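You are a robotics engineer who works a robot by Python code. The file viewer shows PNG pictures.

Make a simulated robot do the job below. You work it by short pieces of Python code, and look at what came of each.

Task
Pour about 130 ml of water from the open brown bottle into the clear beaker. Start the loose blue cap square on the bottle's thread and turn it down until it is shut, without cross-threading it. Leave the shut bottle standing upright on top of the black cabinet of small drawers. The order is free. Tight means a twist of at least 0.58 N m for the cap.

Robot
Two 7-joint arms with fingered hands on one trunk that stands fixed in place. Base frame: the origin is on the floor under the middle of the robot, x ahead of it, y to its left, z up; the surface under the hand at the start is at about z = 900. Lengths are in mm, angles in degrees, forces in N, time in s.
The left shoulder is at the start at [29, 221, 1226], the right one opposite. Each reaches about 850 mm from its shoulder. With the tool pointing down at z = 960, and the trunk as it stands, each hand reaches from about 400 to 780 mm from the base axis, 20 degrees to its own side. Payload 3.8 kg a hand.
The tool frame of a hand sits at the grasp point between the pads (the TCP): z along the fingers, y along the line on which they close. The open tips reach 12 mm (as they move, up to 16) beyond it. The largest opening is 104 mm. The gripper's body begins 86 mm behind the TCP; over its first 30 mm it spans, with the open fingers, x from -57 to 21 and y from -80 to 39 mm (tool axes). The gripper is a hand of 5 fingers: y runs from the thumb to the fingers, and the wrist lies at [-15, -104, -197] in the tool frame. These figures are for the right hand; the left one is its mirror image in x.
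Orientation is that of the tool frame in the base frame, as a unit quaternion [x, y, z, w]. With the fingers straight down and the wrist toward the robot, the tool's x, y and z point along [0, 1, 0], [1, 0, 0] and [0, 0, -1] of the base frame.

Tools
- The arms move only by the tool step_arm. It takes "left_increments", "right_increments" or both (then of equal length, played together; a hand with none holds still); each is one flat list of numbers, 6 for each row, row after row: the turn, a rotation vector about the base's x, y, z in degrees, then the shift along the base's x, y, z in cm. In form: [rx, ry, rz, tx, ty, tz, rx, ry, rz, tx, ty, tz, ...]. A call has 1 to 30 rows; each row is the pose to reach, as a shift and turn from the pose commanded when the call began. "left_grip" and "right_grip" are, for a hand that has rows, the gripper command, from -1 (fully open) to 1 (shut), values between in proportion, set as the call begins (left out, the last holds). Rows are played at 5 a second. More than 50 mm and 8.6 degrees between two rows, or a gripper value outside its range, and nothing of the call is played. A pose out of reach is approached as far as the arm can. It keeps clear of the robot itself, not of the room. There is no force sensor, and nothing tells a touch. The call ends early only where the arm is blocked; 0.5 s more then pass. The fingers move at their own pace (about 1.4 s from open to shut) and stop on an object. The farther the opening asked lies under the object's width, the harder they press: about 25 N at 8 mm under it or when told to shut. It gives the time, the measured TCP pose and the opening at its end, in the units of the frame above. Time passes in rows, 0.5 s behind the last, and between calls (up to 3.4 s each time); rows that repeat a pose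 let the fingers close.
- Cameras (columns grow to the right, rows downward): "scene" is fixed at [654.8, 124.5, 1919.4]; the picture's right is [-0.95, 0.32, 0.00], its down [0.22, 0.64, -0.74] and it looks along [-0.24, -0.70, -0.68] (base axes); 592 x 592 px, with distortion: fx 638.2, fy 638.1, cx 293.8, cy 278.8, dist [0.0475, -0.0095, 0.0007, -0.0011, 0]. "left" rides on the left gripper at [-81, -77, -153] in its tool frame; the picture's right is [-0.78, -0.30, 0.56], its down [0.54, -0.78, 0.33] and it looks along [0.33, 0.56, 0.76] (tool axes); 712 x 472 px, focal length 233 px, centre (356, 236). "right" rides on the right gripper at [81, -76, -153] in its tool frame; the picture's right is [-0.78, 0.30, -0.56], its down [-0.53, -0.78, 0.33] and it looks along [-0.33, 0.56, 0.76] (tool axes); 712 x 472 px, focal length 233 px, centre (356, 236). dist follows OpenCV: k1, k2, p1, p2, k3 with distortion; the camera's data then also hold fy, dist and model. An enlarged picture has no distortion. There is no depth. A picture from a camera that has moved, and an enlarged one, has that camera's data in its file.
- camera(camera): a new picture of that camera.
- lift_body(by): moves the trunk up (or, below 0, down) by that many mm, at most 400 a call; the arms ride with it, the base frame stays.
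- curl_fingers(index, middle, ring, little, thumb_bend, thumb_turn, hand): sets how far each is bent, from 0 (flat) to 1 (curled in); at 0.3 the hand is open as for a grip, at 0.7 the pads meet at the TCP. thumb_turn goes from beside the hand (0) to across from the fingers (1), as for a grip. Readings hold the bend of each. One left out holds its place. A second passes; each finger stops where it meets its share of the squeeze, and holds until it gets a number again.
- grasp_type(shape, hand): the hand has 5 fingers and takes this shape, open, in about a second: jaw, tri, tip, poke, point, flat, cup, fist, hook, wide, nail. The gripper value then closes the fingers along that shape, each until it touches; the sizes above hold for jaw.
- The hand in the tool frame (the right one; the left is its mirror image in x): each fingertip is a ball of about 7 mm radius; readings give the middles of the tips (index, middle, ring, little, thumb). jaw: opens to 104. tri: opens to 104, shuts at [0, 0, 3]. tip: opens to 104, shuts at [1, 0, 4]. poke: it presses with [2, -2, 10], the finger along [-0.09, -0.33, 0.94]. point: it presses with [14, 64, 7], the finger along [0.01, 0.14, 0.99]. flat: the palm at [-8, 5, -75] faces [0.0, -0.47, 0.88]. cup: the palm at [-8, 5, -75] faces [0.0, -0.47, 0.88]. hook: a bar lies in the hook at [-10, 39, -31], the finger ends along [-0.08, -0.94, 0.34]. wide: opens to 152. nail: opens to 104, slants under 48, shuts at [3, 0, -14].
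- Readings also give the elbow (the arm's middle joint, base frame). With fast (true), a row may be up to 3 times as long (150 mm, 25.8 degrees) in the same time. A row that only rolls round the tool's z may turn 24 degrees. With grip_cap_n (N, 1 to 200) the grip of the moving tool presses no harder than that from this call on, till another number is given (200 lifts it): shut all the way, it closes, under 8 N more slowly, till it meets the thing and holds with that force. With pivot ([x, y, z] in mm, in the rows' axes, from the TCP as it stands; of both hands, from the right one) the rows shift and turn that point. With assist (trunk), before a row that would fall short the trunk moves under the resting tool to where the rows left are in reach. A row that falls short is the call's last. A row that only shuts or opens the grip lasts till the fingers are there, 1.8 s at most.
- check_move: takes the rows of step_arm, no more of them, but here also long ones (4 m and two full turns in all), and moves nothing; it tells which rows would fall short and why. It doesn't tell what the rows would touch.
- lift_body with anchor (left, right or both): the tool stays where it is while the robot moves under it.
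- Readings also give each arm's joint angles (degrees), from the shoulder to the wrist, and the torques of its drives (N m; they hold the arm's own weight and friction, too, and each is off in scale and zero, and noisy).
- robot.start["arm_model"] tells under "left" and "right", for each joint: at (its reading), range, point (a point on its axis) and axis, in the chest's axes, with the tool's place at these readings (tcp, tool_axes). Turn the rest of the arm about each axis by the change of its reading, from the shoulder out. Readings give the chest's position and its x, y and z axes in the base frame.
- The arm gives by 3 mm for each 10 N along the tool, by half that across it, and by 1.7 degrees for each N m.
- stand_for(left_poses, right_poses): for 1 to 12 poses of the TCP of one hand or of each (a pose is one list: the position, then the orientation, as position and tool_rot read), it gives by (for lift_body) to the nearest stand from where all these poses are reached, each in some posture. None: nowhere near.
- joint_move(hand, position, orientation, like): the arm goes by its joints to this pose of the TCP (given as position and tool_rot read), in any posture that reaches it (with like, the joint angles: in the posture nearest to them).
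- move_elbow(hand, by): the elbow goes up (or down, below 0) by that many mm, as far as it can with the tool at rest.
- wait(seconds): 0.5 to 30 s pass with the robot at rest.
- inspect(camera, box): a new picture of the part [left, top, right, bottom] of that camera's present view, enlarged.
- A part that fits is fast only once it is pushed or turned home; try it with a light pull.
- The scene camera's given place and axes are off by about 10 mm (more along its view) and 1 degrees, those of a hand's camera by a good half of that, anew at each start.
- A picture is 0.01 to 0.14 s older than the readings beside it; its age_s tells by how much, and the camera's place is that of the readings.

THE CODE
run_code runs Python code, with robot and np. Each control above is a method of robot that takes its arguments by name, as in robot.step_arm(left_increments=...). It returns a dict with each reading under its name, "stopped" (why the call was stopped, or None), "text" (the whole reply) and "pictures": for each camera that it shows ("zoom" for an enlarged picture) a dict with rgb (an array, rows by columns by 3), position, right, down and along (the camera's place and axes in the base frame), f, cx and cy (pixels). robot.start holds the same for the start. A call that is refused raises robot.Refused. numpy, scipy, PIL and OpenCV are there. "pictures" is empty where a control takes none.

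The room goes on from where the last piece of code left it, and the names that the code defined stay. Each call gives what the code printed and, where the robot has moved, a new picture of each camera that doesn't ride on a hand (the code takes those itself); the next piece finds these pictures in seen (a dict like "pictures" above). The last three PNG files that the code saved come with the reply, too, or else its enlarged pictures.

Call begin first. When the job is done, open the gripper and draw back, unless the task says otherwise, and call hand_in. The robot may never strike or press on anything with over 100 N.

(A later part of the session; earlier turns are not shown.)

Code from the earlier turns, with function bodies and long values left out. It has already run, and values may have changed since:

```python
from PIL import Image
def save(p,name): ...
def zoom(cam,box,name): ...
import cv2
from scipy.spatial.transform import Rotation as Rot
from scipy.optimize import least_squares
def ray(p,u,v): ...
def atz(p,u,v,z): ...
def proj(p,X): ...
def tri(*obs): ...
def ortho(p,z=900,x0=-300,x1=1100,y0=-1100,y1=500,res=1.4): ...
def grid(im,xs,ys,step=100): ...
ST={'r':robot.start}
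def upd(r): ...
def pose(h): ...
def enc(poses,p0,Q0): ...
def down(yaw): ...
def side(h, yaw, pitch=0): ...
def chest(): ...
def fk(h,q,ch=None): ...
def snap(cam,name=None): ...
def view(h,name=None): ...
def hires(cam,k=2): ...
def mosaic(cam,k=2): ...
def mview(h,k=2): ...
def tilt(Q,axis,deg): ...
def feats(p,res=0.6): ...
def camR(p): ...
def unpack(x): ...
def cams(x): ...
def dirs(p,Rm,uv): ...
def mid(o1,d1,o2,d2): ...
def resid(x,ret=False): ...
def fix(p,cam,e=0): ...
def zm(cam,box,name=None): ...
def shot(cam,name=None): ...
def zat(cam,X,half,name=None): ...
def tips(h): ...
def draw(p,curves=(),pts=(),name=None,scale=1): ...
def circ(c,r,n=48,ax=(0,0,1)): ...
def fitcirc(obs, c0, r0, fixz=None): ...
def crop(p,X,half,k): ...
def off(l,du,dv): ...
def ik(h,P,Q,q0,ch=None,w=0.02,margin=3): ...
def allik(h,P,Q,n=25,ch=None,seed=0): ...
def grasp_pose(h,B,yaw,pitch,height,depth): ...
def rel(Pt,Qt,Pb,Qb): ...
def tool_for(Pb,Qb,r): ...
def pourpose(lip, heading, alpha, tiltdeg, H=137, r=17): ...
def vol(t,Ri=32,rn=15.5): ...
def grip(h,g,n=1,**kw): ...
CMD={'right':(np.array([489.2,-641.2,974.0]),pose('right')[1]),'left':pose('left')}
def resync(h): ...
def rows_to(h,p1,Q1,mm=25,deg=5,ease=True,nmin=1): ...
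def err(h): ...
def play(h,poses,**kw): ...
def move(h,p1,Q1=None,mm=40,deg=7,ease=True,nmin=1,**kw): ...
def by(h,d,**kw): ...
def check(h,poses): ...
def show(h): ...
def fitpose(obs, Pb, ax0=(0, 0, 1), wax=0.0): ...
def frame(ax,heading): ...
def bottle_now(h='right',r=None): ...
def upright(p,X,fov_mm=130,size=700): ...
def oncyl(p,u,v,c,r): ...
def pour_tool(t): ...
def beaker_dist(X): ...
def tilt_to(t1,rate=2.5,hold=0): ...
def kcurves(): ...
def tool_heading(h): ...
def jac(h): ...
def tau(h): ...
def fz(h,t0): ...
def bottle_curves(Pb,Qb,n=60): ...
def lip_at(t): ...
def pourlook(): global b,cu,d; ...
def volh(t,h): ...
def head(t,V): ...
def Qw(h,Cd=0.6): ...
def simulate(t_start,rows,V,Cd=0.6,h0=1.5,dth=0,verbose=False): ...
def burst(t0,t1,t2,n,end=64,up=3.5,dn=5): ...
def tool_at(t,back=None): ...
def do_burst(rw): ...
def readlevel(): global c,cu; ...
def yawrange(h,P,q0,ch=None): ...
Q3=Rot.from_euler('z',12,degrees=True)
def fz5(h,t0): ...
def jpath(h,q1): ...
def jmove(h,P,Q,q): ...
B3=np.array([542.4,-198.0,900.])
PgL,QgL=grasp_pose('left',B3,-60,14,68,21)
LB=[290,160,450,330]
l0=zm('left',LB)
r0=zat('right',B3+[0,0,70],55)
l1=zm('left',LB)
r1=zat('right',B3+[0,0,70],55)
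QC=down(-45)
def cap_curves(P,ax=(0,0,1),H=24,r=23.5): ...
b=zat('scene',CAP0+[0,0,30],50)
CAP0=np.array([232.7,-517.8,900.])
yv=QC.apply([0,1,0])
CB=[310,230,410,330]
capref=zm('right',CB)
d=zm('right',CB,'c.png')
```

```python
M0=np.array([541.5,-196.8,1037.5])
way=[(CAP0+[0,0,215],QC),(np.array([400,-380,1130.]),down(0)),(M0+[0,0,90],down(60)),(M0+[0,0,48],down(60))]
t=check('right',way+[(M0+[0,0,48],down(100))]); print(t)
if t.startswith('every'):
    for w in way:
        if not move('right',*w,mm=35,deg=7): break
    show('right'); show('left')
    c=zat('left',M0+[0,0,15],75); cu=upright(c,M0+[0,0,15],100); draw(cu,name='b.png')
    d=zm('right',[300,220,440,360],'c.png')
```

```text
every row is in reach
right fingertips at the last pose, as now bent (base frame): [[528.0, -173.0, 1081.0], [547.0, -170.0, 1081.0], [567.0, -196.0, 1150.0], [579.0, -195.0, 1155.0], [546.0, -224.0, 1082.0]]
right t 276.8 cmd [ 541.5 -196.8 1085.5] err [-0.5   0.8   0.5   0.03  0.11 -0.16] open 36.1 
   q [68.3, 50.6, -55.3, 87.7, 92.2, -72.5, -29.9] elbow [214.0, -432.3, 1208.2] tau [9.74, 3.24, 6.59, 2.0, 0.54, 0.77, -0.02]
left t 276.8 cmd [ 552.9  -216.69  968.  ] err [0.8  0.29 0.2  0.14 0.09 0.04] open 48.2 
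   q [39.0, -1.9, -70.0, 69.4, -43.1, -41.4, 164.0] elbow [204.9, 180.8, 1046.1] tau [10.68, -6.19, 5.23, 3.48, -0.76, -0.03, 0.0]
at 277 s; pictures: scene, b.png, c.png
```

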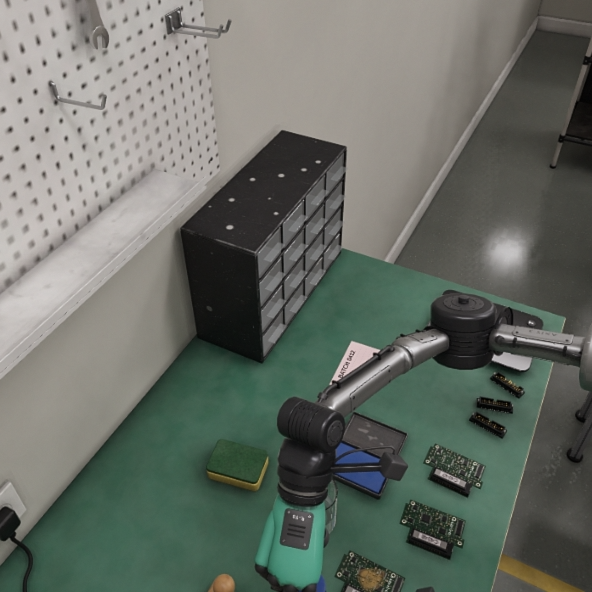

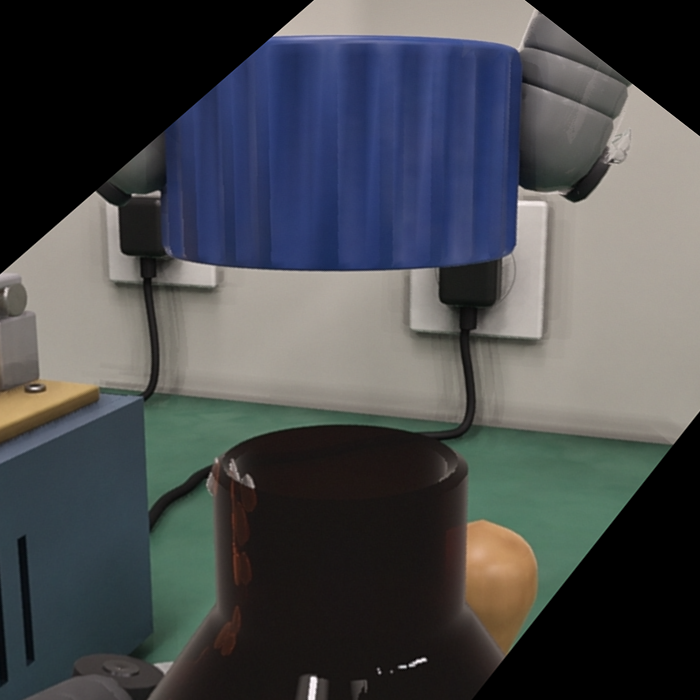

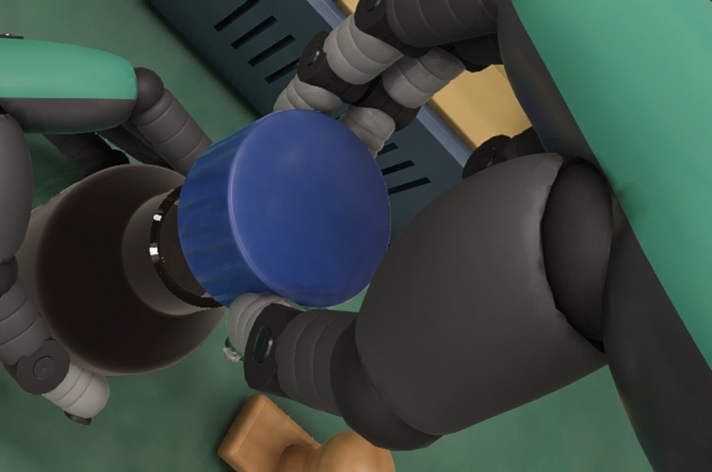

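```python
obsA=dict(cu=cu,d=d,pose=pose('right'))
def capview(name=None,half=80,fov=100,dz=15):
    c=zat('left',M0+[0,0,dz],half); cu=upright(c,M0+[0,0,dz],fov); draw(cu,name=name); return cu
obsA['cu']=capview('a.png',95)
move('right',M0+[0,0,48],down(-25),deg=8); show('right')
obsB=dict(cu=capview('b.png',95),d=zm('right',[300,220,440,360],'c.png'),pose=pose('right'))
```

```text
right t 280.5 cmd [ 541.5 -196.8 1085.5] err [ 0.7   0.5   0.5   0.06 -0.1   0.35] open 36.1 
   q [70.9, 45.4, -63.0, 105.3, 42.0, -95.6, 72.9] elbow [234.8, -410.8, 1204.1] tau [10.16, 2.34, 6.14, 2.36, -0.77, 0.3, -0.04]
at 280 s; pictures: scene, a.png, b.png, c.png
```

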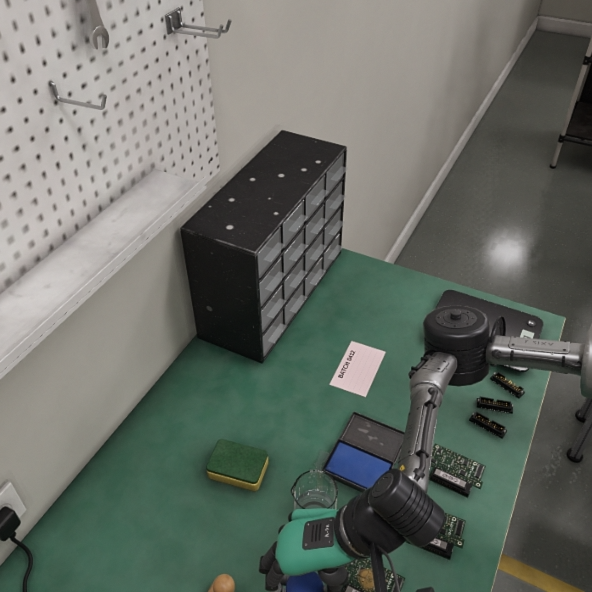

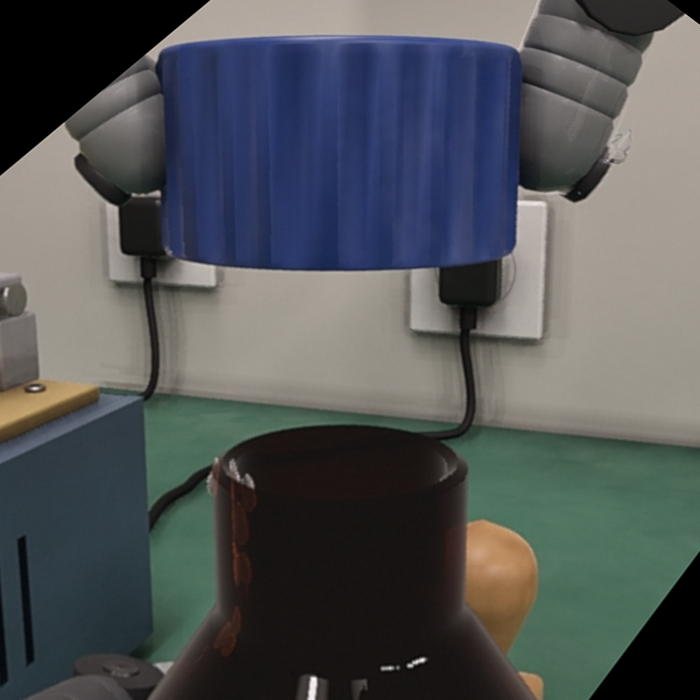

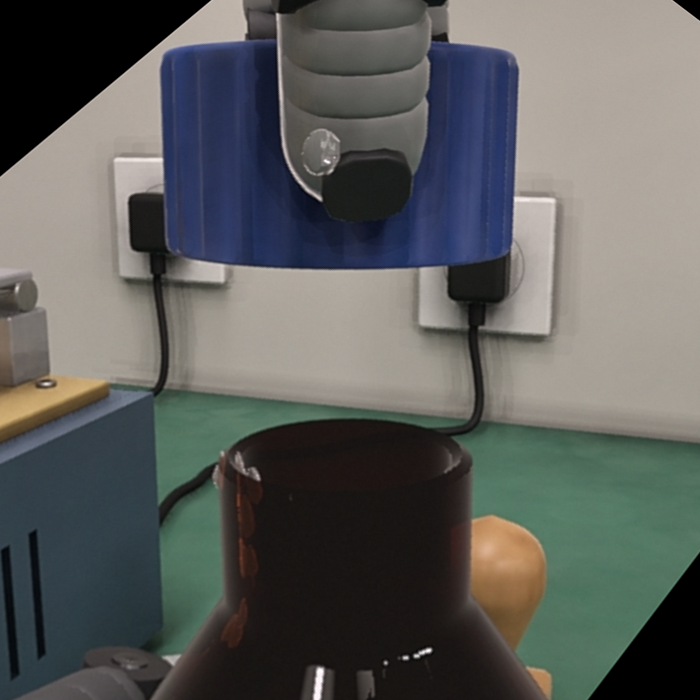

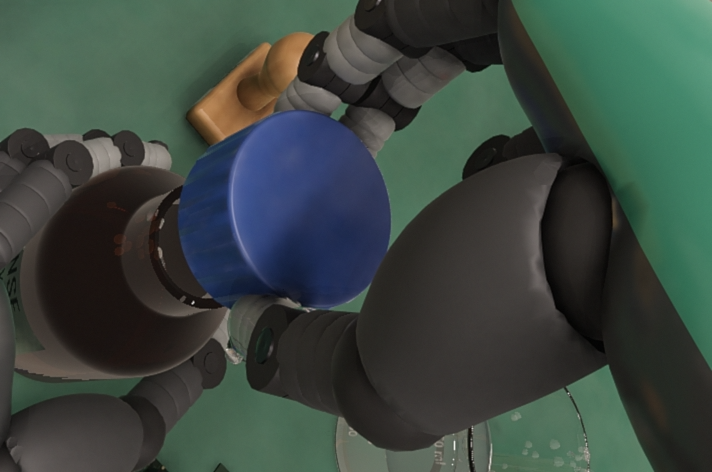

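```python
TRIM=Rot.from_euler('y',-0.6,degrees=True)
def Qcap(y): return down(y)*TRIM
AX=M0[:2]+np.array([0.2,-0.3])
def cappose(y,z): return np.array([AX[0],AX[1],z]),Qcap(y)
YAW=[-25.]
move('right',*cappose(-25,1066),mm=7); move('right',*cappose(-25,1058.5),mm=3); show('right')
capview('a.png',80,90,5)
tref=tau('right')
for z in (1056.5,1054.5,1052.5):
    move('right',*cappose(-25,z)); print(z,round(fz5('right',tref),1),err('right'),tau('right'))
capview('b.png',80,90,5); zm('right',[300,220,440,360],'c.png');
```

```text
right t 283.4 cmd [ 541.7 -197.1 1058.5] err [-0.4   0.7   0.3   0.07 -0.15 -0.16] open 36.3 
   q [69.4, 45.8, -65.7, 105.1, 40.1, -93.3, 75.0] elbow [230.4, -409.5, 1200.2] tau [9.69, 2.43, 6.52, 2.63, -0.89, 0.31, 0.07]
1056.5 0.1 [ 0.5  -0.5   1.2   0.07 -0.15 -0.16] [ 9.74  1.42  6.22  2.05 -0.91  0.31  0.06]
1054.5 0.2 [ 0.5  -0.4  -0.1   0.07 -0.15 -0.16] [ 9.68  2.32  6.33  2.41 -0.9   0.27  0.06]
1052.5 0.6 [-0.7  -0.3   1.6   0.07 -0.15 -0.16] [ 9.63  1.52  6.43  1.91 -0.82  0.32 -0.01]
at 285 s; pictures: scene, a.png, b.png, c.png
```

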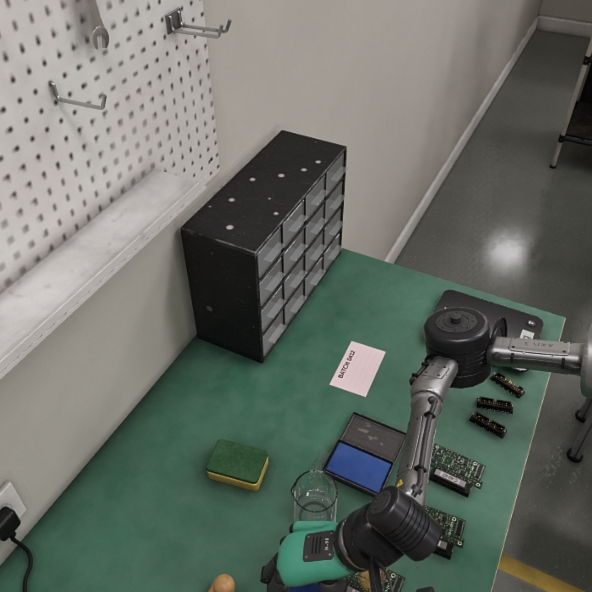

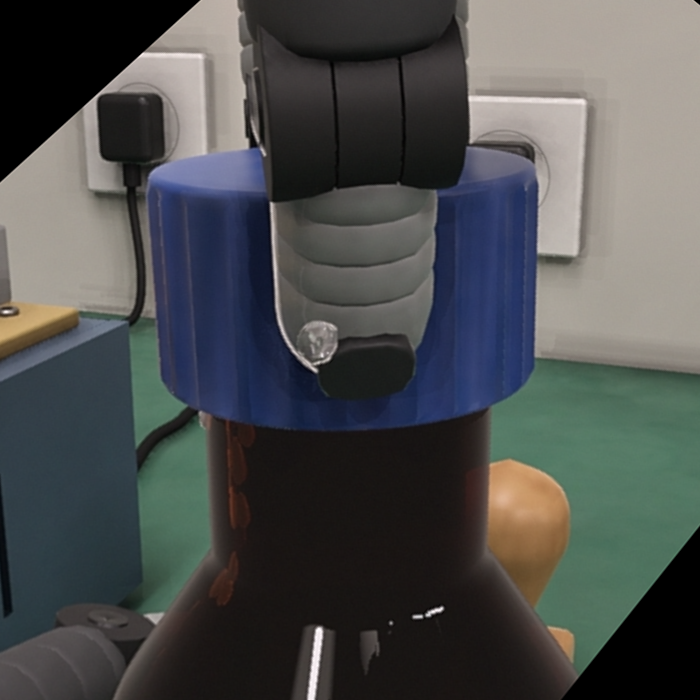

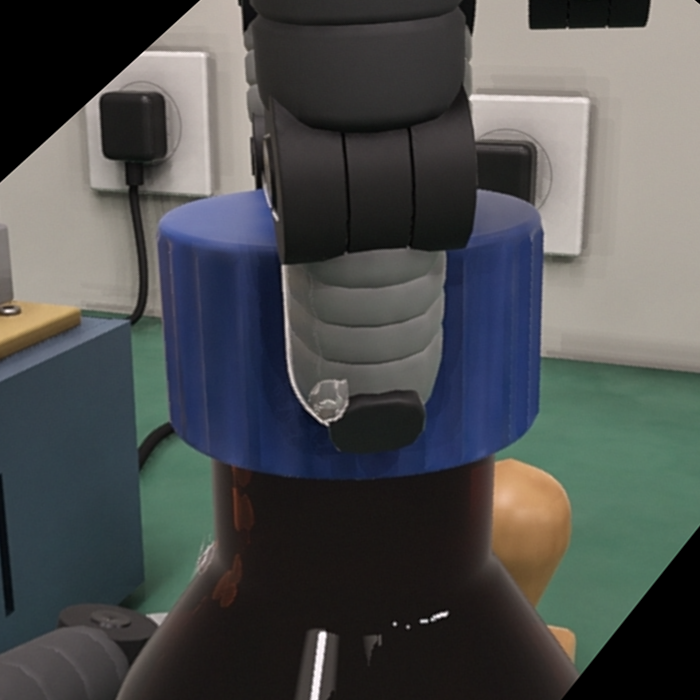

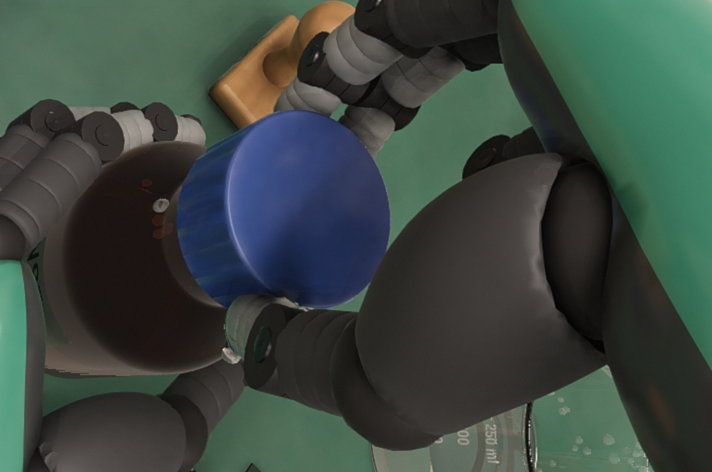

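```python
GB=[335,150,485,290]
FROZ=zm('left',GB)
def gshot():
    p=dict(FROZ); p['rgb']=robot.inspect(camera='left',box=[float(x) for x in GB])['pictures']['zoom']['rgb']; return upright(p,M0+[0,0,-5],80)
def gauge(name=None):
    g=gshot(); im=cv2.GaussianBlur(g['rgb'].astype(np.float32),(0,0),1.2); bl=im[...,2]-im[...,0]
    m=(bl>9)&(im[...,2]>im[...,1]+5); n,lab,st,_=cv2.connectedComponentsWithStats(m.astype(np.uint8)); m=np.isin(lab,[i for i in range(1,n) if st[i,4]>1500])
    us=np.where(m.any(0))[0]; cols=np.arange(us.min()+22,us.max()-22,6)
    pts=np.array([(u,np.where(m[:,u])[0].max()+0.5) for u in cols if m[:,u].any()])
    al=g['along']*[1,1,0]; al/=np.linalg.norm(al); rt=g['right']
    vs=np.where(m.any(1))[0]
    def low(x):
        ax=np.array([0,0,1.])+rt*np.radians(x[2]); c=np.array([AX[0],AX[1],x[1]])+rt*x[0]
        uv=proj(g,circ(c,23.2,360,ax)); i0,i1=np.argmin(uv[:,0]),np.argmax(uv[:,0]); k=uv[:,1]>uv[i0,1]+(uv[:,0]-uv[i0,0])*(uv[i1,1]-uv[i0,1])/(uv[i1,0]-uv[i0,0])
        w=uv[k]; w=w[np.argsort(w[:,0])]; return w,(uv[i0,0]+uv[i1,0])/2
    vside=int(np.median(pts[[0,-1],1]))-25; row=np.where(m[vside])[0]; uc=(row.min()+row.max())/2
    def f(x):
        w,u0=low(x); return np.append(np.interp(pts[:,0],w[:,0],w[:,1])-pts[:,1],(u0-uc)*1.0)
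    s_=least_squares(f,[0,1030,0],loss='soft_l1',f_scale=1.0,diff_step=[1e-2,1e-5,1e-2],x_scale=[1,1,1])
    if name:
        o=g['rgb'].copy()
        for u,v in low(s_.x)[0][::4]: cv2.circle(o,(int(u),int(v)),1,(255,255,0),-1)
        Image.fromarray(o).save(name)
    return s_.x
print(gauge('a.png'))
for z in (1051,1049.5,1048,1046.5,1045):
    move('right',*cappose(-25,z)); g=gauge('b.png'); f=fz5('right',tref); print(z,round(f,1),'gauge',g,'hand-cap',round(z-g[1],2),tau('right'))
    if f>3: break
zm('right',[300,220,440,360],'c.png');
```

```text
[   4.75 1034.32   -9.05]
1051 0.4 gauge [   2.58 1032.61   -5.81] hand-cap 18.39 [10.    2.48  6.35  2.29 -0.85  0.24  0.02]
1049.5 -0.2 gauge [   2.47 1031.28   -5.25] hand-cap 18.22 [ 9.78  2.41  6.42  2.18 -0.95  0.29  0.06]
1048 0.2 gauge [  -0.3  1029.69   -1.05] hand-cap 18.31 [ 9.82  1.64  6.33  1.94 -0.9   0.28  0.06]
1046.5 0.4 gauge [   2.07 1027.48   -5.46] hand-cap 19.02 [ 9.67  1.6   6.38  2.15 -0.86  0.3  -0.03]
1045 -0.1 gauge [   3.97 1026.05   -9.83] hand-cap 18.95 [ 9.76  2.5   6.45  2.14 -0.93  0.3   0.03]
at 288 s; pictures: scene, a.png, b.png, c.png
```

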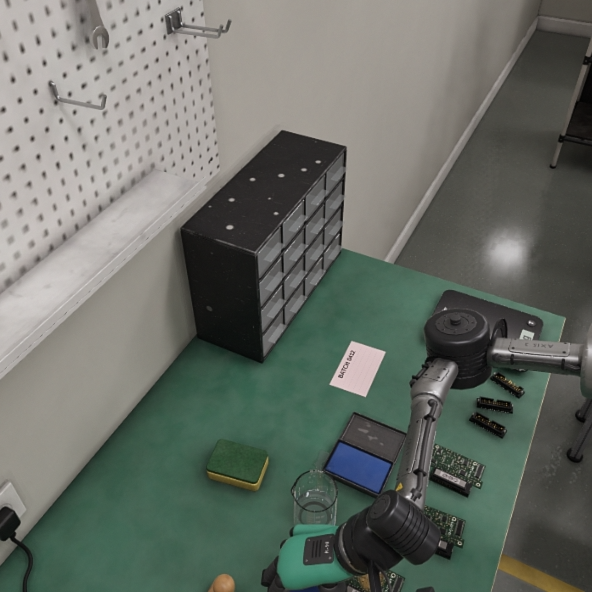

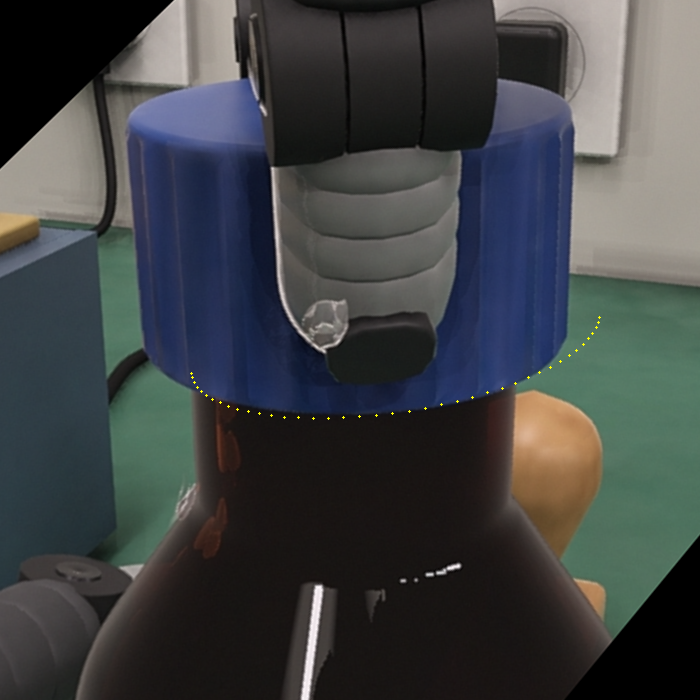

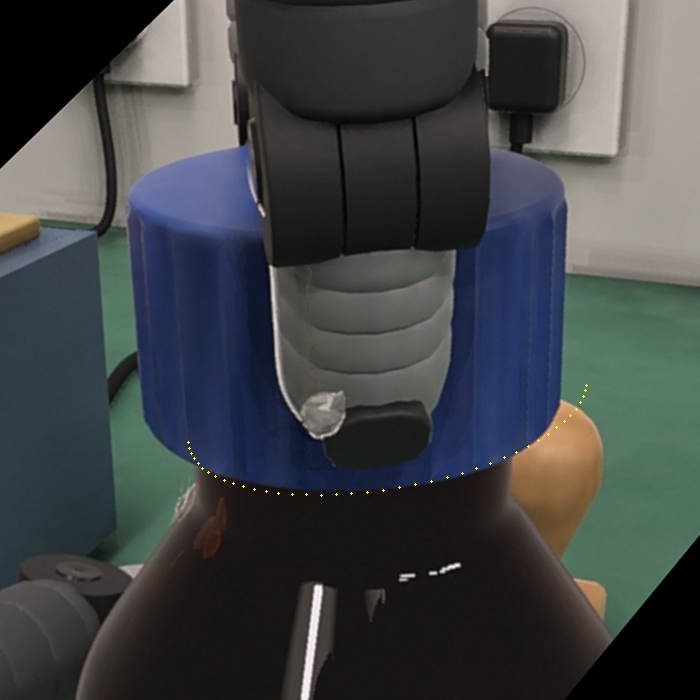

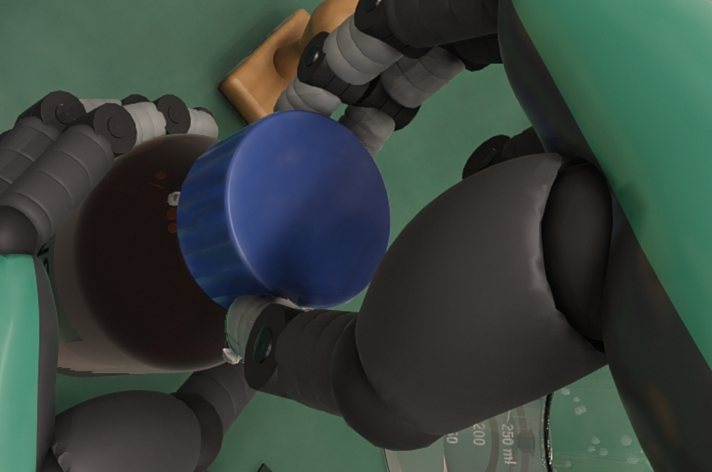

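```python
def gauge(name=None):
    g=gshot(); im=cv2.GaussianBlur(g['rgb'].astype(np.float32),(0,0),1.3)
    m=(im[...,2]>1.12*im[...,0]+3)&(im[...,2]>im[...,1]*1.05+1); m=cv2.morphologyEx(m.astype(np.uint8),cv2.MORPH_OPEN,np.ones((5,5),np.uint8))
    n,lab,st,_=cv2.connectedComponentsWithStats(m); bl=(im[...,2]>1.5*im[...,0])&(im[...,2]>1.4*im[...,1])
    m=np.isin(lab,[i for i in range(1,n) if st[i,4]>800 and bl[lab==i].mean()>0.3]); m[:,:100]=False
    us=np.where(m.any(0))[0]; cols=np.arange(175,535,5)
    pts=np.array([(u,np.where(m[:,u])[0].max()+0.5) for u in cols if m[:,u].any()])
    rt=g['right']
    def low(x):
        ax=np.array([0,0,1.])+rt*np.radians(x[2]); c=np.array([AX[0],AX[1],1025+x[1]])+rt*x[0]
        uv=proj(g,circ(c,23.9,360,ax)); i0,i1=np.argmin(uv[:,0]),np.argmax(uv[:,0]); k=uv[:,1]>uv[i0,1]+(uv[:,0]-uv[i0,0])*(uv[i1,1]-uv[i0,1])/(uv[i1,0]-uv[i0,0])
        w=uv[k]; w=w[np.argsort(w[:,0])]; return w,(uv[i0,0]+uv[i1,0])/2
    vside=int(np.median(pts[[0,1,2,-3,-2,-1],1]))-45; row=np.where(m[vside])[0]; uc=(row.min()+row.max())/2; okw=400<row.max()-row.min()<445
    def f(x):
        w,u0=low(x); return np.append(np.interp(pts[:,0],w[:,0],w[:,1])-pts[:,1],(u0-(uc if okw else 352))*3.0)
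    s_=least_squares(f,[0.1,0.1,0.1],loss='soft_l1',f_scale=1.5,diff_step=1e-2)
    if name:
        o=g['rgb'].copy()
        for u,v in low(s_.x)[0][::4]: cv2.circle(o,(int(u),int(v)),1,(255,255,0),-1)
        Image.fromarray(o).save(name)
    return s_.x+[0,1025,0]
print(gauge('a.png'))
for z in (1043.5,1042,1040.5,1039,1037.5):
    move('right',*cappose(-25,z)); g=gauge('b.png'); f=fz5('right',tref); print(z,round(f,1),'gauge',g,'hand-cap',round(z-g[1],2),tau('right'))
    if f>2.5: break
zm('right',[300,220,440,360],'c.png');
```

```text
[  -0.22 1026.16   -0.93]
1043.5 -0.0 gauge [   0.07 1024.73   -0.9 ] hand-cap 18.77 [ 9.84  2.55  6.22  2.26 -0.93  0.3   0.05]
1042 0.1 gauge [   0.19 1024.75   -0.93] hand-cap 17.25 [ 9.35  2.41  6.39  2.07 -0.93  0.28  0.04]
1040.5 -0.1 gauge [   0.08 1022.44   -0.74] hand-cap 18.06 [ 9.63  2.    6.38  1.84 -0.98  0.26  0.03]
1039 -0.4 gauge [   0.05 1020.6     0.35] hand-cap 18.4 [10.38  1.98  6.6   1.7  -0.98  0.22 -0.04]
1037.5 0.2 gauge [  -0.14 1020.56    0.06] hand-cap 16.94 [ 9.02  1.58  5.7   1.95 -0.94  0.48  0.1 ]
at 290 s; pictures: scene, a.png, b.png, c.png
```

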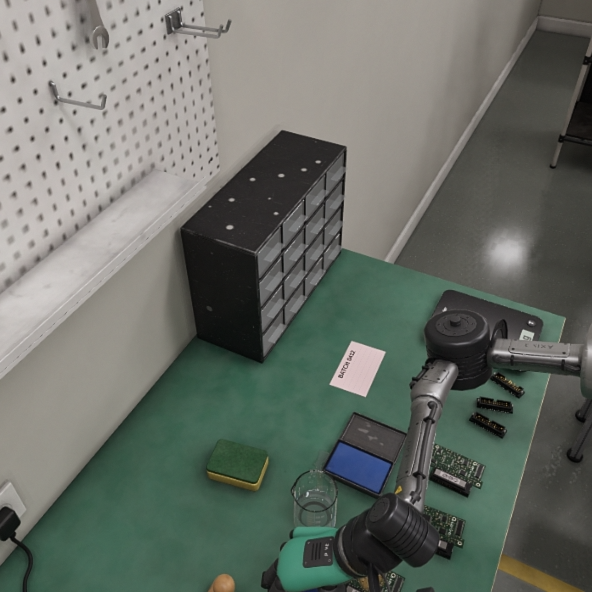

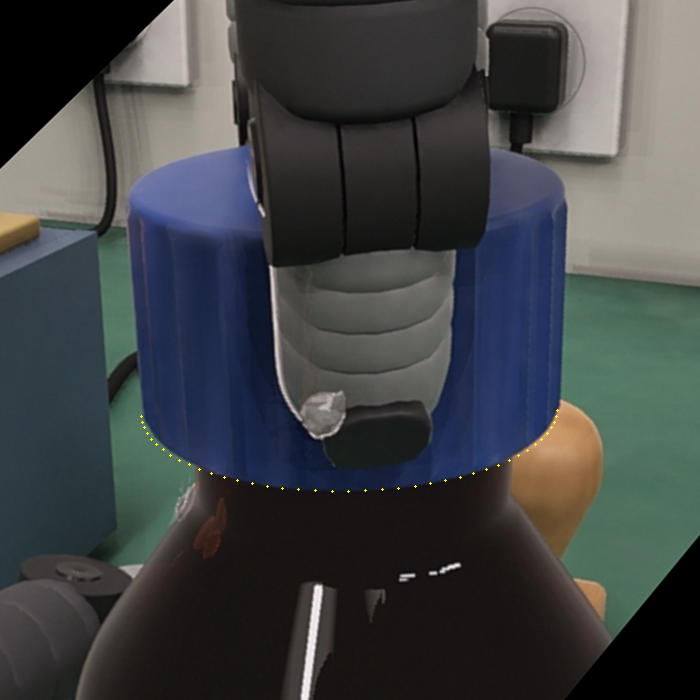

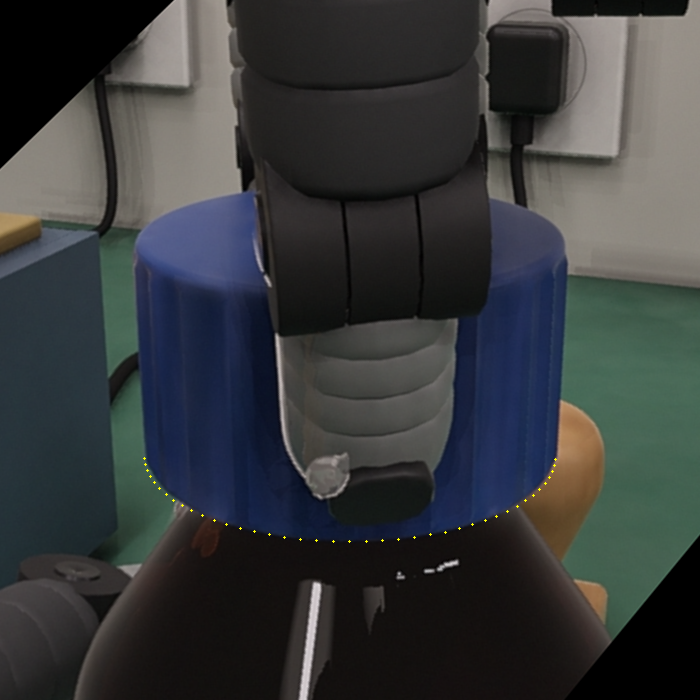

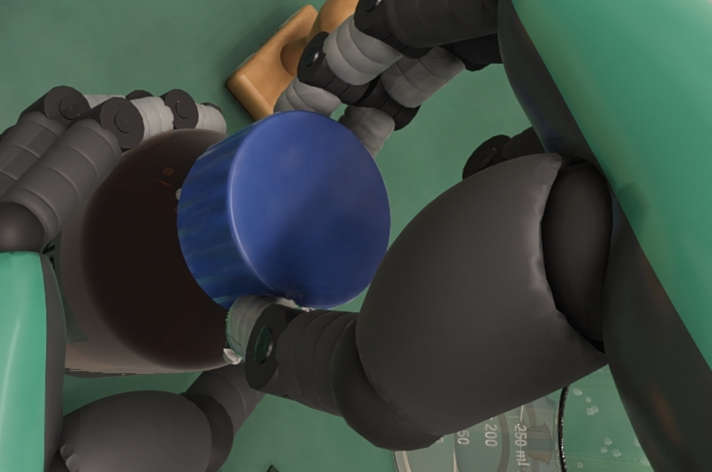

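```python
def wrench(h,t0,sig=(.35,.3,.25,.25,.04,.04,.04),prior=(5,5,10,.2,.2,1.0)):
    J=jac(h); sig=np.array(sig); A=np.vstack([J/sig[:,None],np.diag(1/np.array(prior))]); y=np.concatenate([-(tau(h)-t0)/sig,np.zeros(6)])
    return np.linalg.lstsq(A,y,rcond=None)[0]
tl_ref=tau('left')
for z in (1036.5,1035.5):
    move('right',*cappose(-25,z)); g=gauge('b.png'); print(z,'gauge',g,'hand-cap',round(z-g[1],2),tau('right'),'W',wrench('right',tref),'err',err('right'))
    if wrench('right',tref)[2]>4: break
zm('right',[300,220,440,360],'c.png');
```

```text
1036.5 gauge [  -0.25 1020.4    -0.01] hand-cap 16.1 [ 8.11  2.53  5.2   2.07 -0.65  0.42  0.04] W [-1.25  0.06  3.83 -0.07  0.   -0.09] err [ 0.3   0.5   1.6   0.19 -0.34 -0.16]
1035.5 gauge [  -0.25 1020.37    0.03] hand-cap 15.13 [ 8.46  2.19  5.06  1.76 -0.57  0.33  0.01] W [-1.56 -0.28  3.63  0.01 -0.19 -0.02] err [ 0.1   0.6   2.5   0.19 -0.34 -0.16]
at 291 s; pictures: scene, b.png, c.png
```

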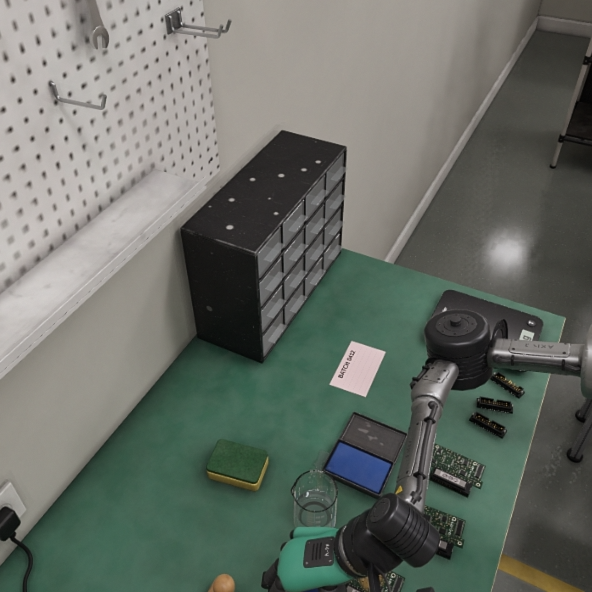

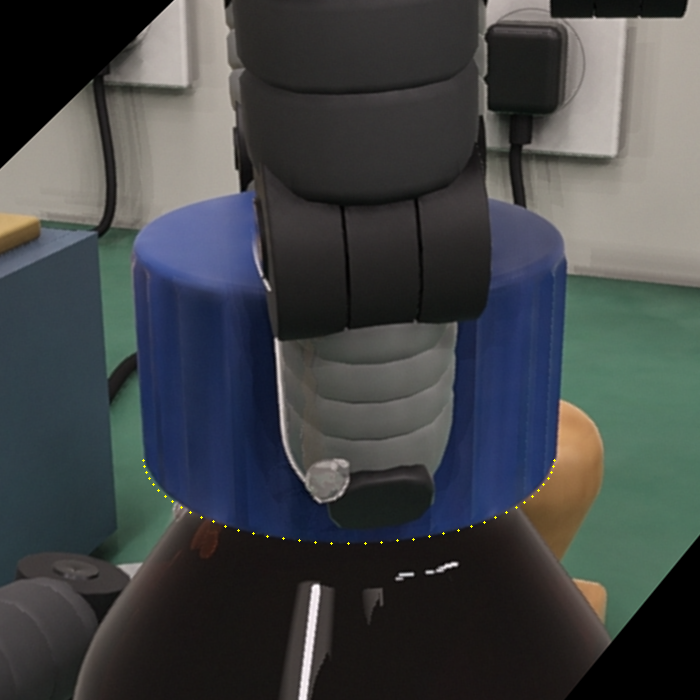

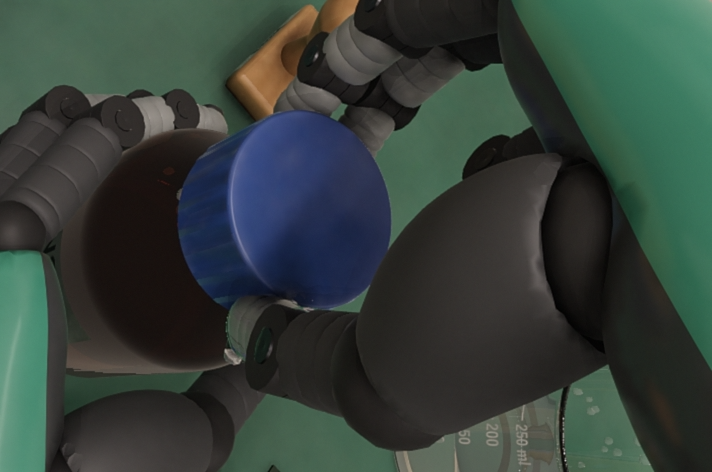

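```python
ZC=[1036.3]
def turn(y1,z1=None,deg=5):
    y0=YAW[0]; z0=CMD['right'][0][2]; z1=z0 if z1 is None else z1; n=max(1,int(np.ceil(abs(y1-y0)/deg)))
    ok=play('right',[cappose(y0+(y1-y0)*a,z0+(z1-z0)*a) for a in np.arange(1,n+1)/n]); YAW[0]=y1; return ok
def report(name='b.png'):
    g=gauge(name); print('yaw',round(YAW[0],1),'z',round(CMD['right'][0][2],1),'cap',g,'err',err('right'),'open',ST['r']['right_opening'],'tauR',tau('right')[3:],'tauL',tau('left')[3:]); return g
print(check('right',[cappose(y,1036.3) for y in range(-10,131,20)]))
for y in range(-5,116,20):
    if not turn(y,1036.3): break
    report()
show('right'); zm('right',[300,220,440,360],'c.png');
```

```text
every row is in reach
right fingertips at the last pose, as now bent (base frame): [[518.0, -183.0, 1032.0], [533.0, -172.0, 1032.0], [563.0, -185.0, 1103.0], [573.0, -178.0, 1107.0], [560.0, -219.0, 1033.0]]
yaw -5 z 1036.3 cap [  -1.45 1020.38   -0.72] err [ 0.4  -1.7   2.6   0.1  -0.2  -1.16] open 36.4 tauR [ 2.91 -0.2   0.67 -0.36] tauL [ 4.63 -0.71  0.68 -0.09]
yaw 15 z 1036.3 cap [  -5.43 1016.93   -3.15] err [ 0.8  -2.3   3.4  -0.05 -0.67 -0.87] open 32.3 tauR [ 4.74  1.12  0.61 -0.1 ] tauL [ 3.22 -0.4   0.48 -0.07]
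yaw 35 z 1036.3 cap [  -6.1  1015.22   -3.96] err [ 3.6  -3.6   3.8  -0.14 -0.62 -0.85] open 26.5 tauR [ 7.3   2.55 -0.05  0.11] tauL [ 2.74 -0.08  0.48 -0.2 ]
yaw 55 z 1036.3 cap [  -4.82 1010.64   -3.54] err [ 4.9  -2.4   5.    0.08 -0.75 -1.25] open 23.8 tauR [ 7.84  3.19 -2.14  0.2 ] tauL [0.66 0.28 0.07 0.11]
yaw 75 z 1036.3 cap [  -3.43 1007.77    0.4 ] err [ 4.8  -0.1   5.4   0.53 -0.97 -0.62] open 15.3 tauR [ 5.83  2.38 -4.12  0.37] tauL [-1.06  0.2  -1.47  0.56]
OFF [ 5.9   3.5   6.    0.59 -0.98 -0.64] s: [[7.2, 9.5, 2.9], [-9.1, 4.6, -0.1], [-24.5, -3.4, -66.6], [-36.5, -5.1, -70.3], [2.2, 1.4, -2.9]]
right_joint angles: [71.0, 39.7, -59.3, 66.3, 103.8, -85.7, -73.0]
right_joint torques: [5.9, 5.25, 0.79, 2.89, 0.71, -5.37, 0.54]
right_elbow: [249.4, -389.4, 1202.4]
right joints allow a turn about the tool's z of: [250.0, -50.0]
trunk travel left (down, up): [-346.0, 110.0]
chest position: [-21.3, 1.2, 1274.8]
chest axes: [[0.9994, 0.0, -0.0334], [0.0, 1.0, -0.0006], [0.0334, 0.0006, 0.9994]]
right t 298.3 cmd [ 547.6 -193.6 1042.3] err [0. 0. 0. 0. 0. 0.] open 11.2 
   q [71.0, 39.7, -59.3, 66.3, 103.8, -85.7, -73.0] elbow [249.4, -389.4, 1202.4] tau [5.9, 5.25, 0.79, 2.89, 0.71, -5.37, 0.54]
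at 299 s; pictures: scene, b.png, c.png
```

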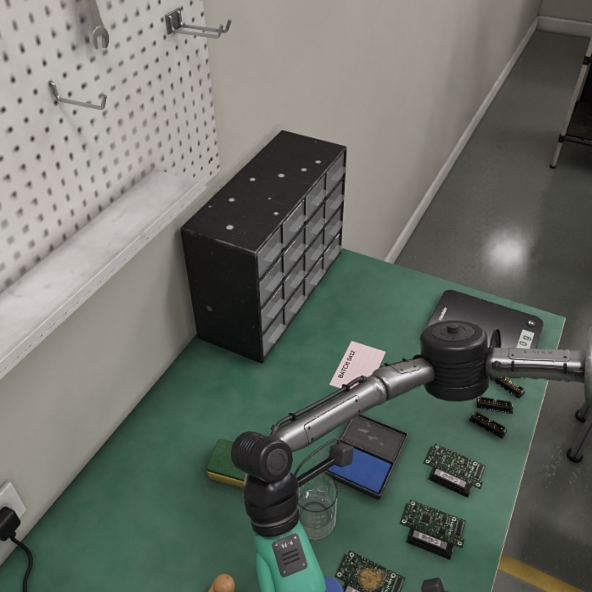

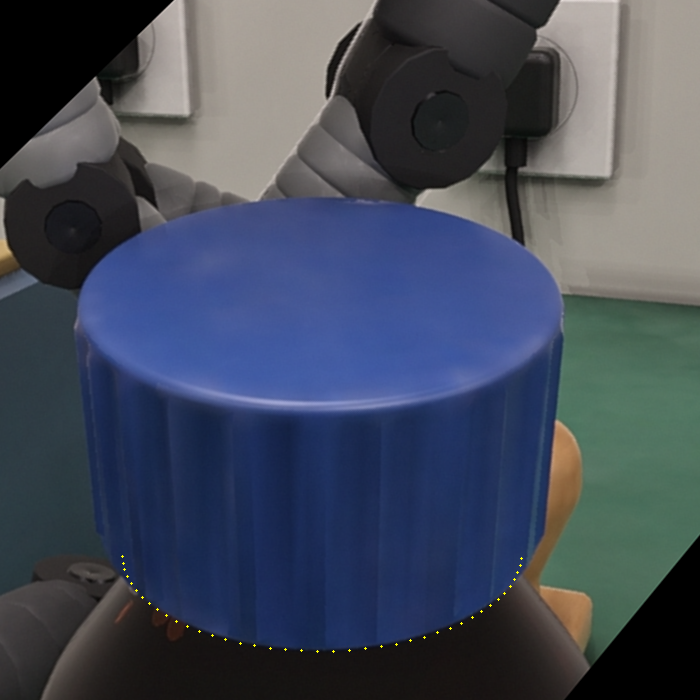

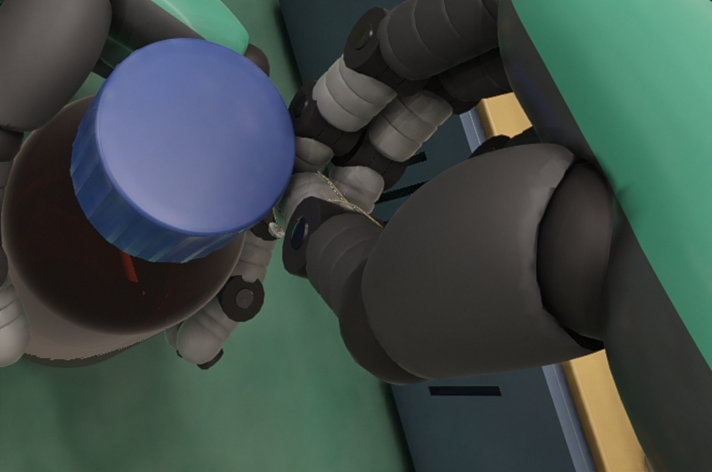

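```python
CMD['right']=cappose(95,1036.3)
d=zm('right',[240,180,440,380],'c.png')
dd=zm('right',[300,220,440,360])
print('cap top',atz(dd,194,136,1046),'tips',tips('right').round(0).tolist())
show('left'); print(ST['r']['left_fingertips'])
print('W on left',wrench('left',tl_ref,prior=(20,20,20,2,2,2)))
a=zm('left',[240,140,480,400],'a.png'); zm('scene',[230,520,400,592],'b.png');
```

```text
cap top [ 511.56 -193.51 1046.  ] tips [[540.0, -185.0, 1039.0], [556.0, -188.0, 1043.0], [570.0, -196.0, 1110.0], [582.0, -197.0, 1114.0], [545.0, -192.0, 1045.0]]
left t 298.3 cmd [ 552.9  -216.69  968.  ] err [-8.7  -3.31  3.8   0.84 -1.85  0.3 ] open 44.6 
   q [38.2, -2.5, -70.7, 70.0, -46.1, -43.0, 164.6] elbow [200.1, 185.5, 1045.7] tau [14.06, 1.24, 12.11, -2.12, 0.38, -2.55, 0.86]
[[-6.1, 23.0, 3.0], [9.9, 26.5, 3.2], [26.6, 35.3, -0.8], [40.3, 44.0, -14.1], [5.2, -32.0, 2.0]]
W on left [-21.81  -0.56   3.87   0.59  -0.81  -0.1 ]
at 299 s; pictures: c.png, a.png, b.png
```

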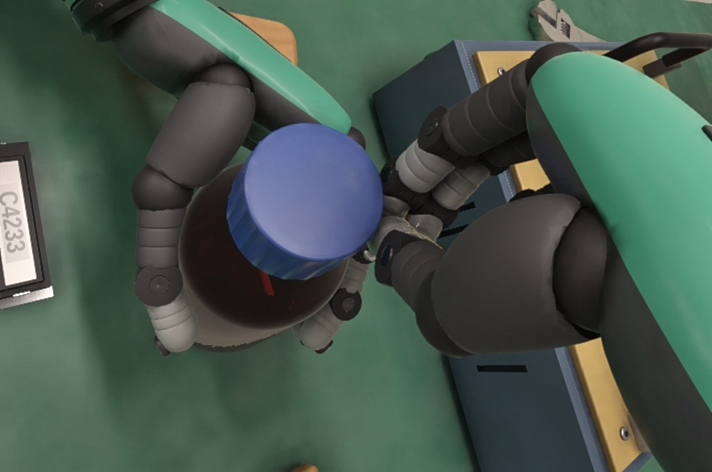

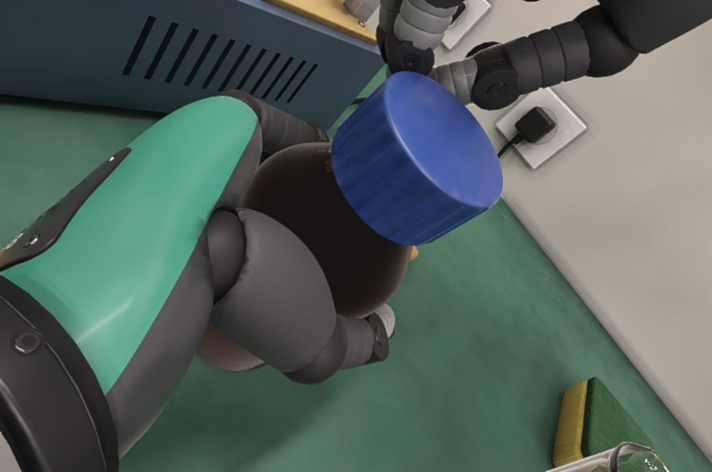

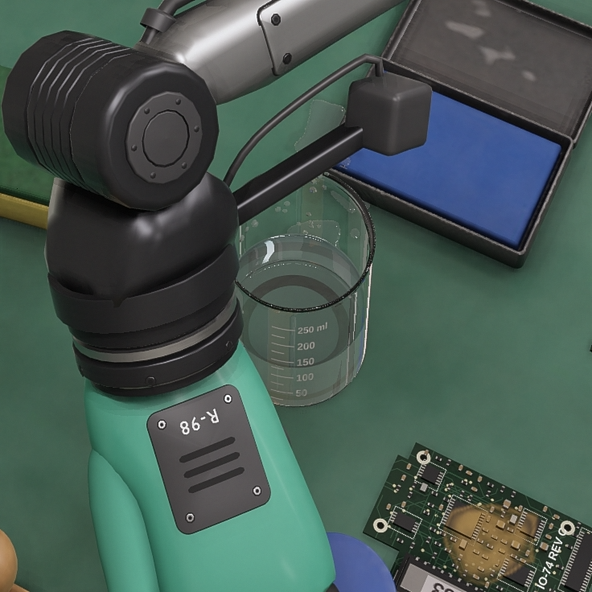

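```python
p,Q=CMD['right']
upd(robot.step_arm(right_increments=enc([(p+np.array([40,4,8])*a,Q) for a in np.arange(1,17)/16],p,Q))); CMD['right']=(p+[40,4,8],Q)
show('right'); show('left'); print(ST['r']['left_fingertips'])
by('right',[0,0,35],mm=10)
d=zm('right',[220,180,420,380],'c.png')
a=zm('left',[240,140,480,400]); draw(a,bottle_curves(B3,Q3),name='a.png');
```

```text
right t 303.1 cmd [ 581.7 -193.1 1044.3] err [-0.1  -0.2  -0.6  -0.02 -0.09 -0.07] open 1.6 
   q [76.2, 30.2, -60.0, 48.8, 101.7, -89.7, -79.6] elbow [276.8, -344.2, 1215.5] tau [12.73, 1.13, 4.62, 3.47, 0.88, 0.06, 0.02]
left t 303.1 cmd [ 552.9  -216.69  968.  ] err [-0.6  -1.21  2.3  -0.2   0.65  0.04] open 45.4 
   q [38.9, -2.1, -69.7, 69.7, -42.1, -41.7, 163.4] elbow [200.6, 184.2, 1047.6] tau [10.0, -3.4, 5.44, 1.97, -0.92, -0.57, -0.26]
[[-5.2, 26.1, 4.2], [11.7, 27.0, 3.0], [27.3, 33.6, 1.3], [41.2, 42.7, -14.2], [4.4, -29.2, 0.7]]
at 305 s; pictures: scene, c.png, a.png
```

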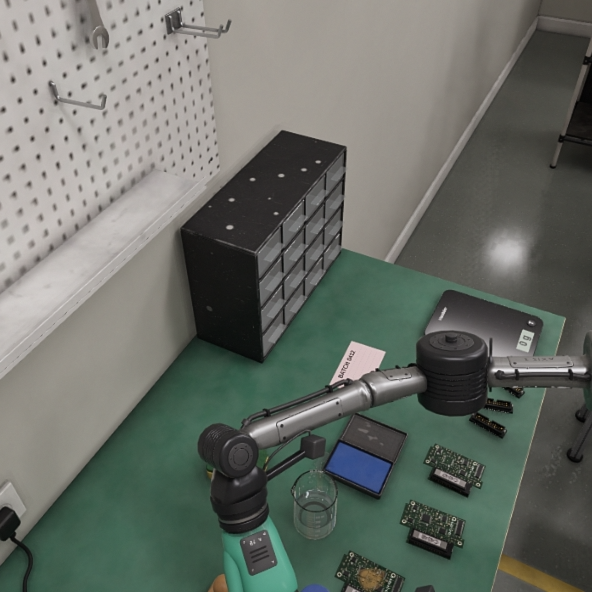

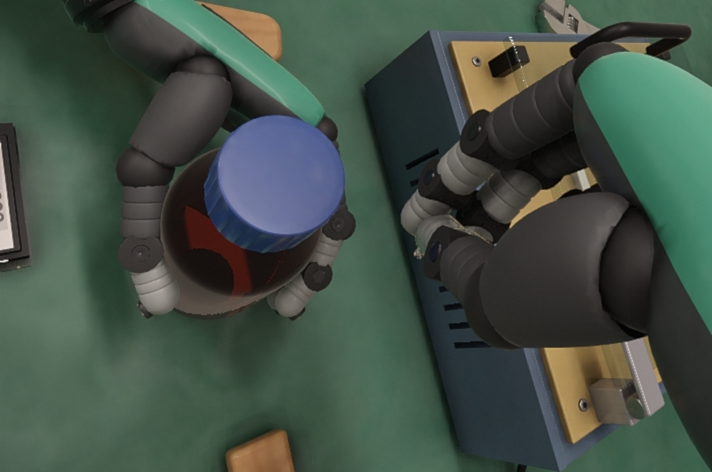

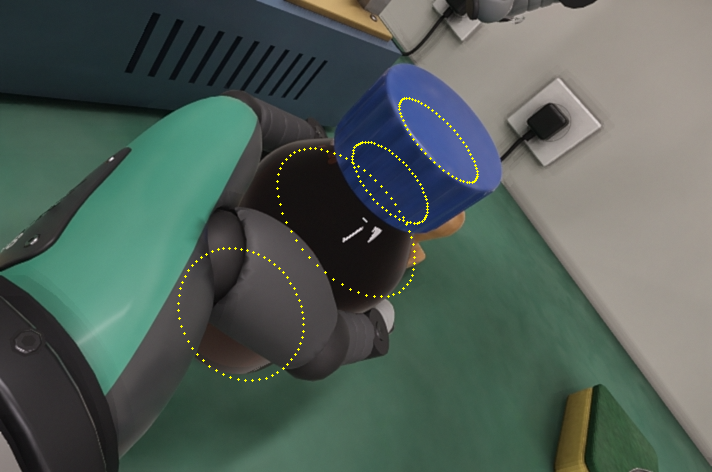

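```python
Pb,ax,res=fitpose([(d,147,23.0,[(218,175),(235,135),(283,115),(325,135),(345,182),(330,218),(283,236),(238,220)]),
  (a,147,23.0,[(395,66),(385,90),(400,130),(440,175),(485,193),(501,172),(470,110),(430,75)]),
  (a,120.4,23.7,[(336,150),(350,190),(385,222),(415,233)]),(a,3,34.3,[(245,375),(215,365)]),(d,3,34.3,[(215,318),(185,308),(250,312)])],B3)
print(Pb,ax.round(3).tolist(),res,np.degrees(np.arccos(ax[2])))
cv=[circ(Pb+ax*z,r,60,ax) for z,r in [(3,34.5),(89,34.5),(120.4,23.7),(147,23)]]
draw(d,cv,name='c.png'); draw(a,cv,name='a.png')
c=zat('left',Pb+ax*125,70); draw(upright(c,Pb+ax*120,110),name='b.png');
```

```text
[ 543.94 -189.54  902.26] [-0.113, 0.002, 0.994] [ 0.2 -0.2  0.9  0.3  0.1 -0.  -0.2  0.8 -0.1  1.   1.5  1.4  0.5  0.1 -0.3 -0.7 -2.  -1.1 -1.6 -1.2  3.2 -0.9 -0.3 -2.4  2.2  0.   0. ] 6.481317092450587
at 305 s; pictures: c.png, a.png, b.png
```

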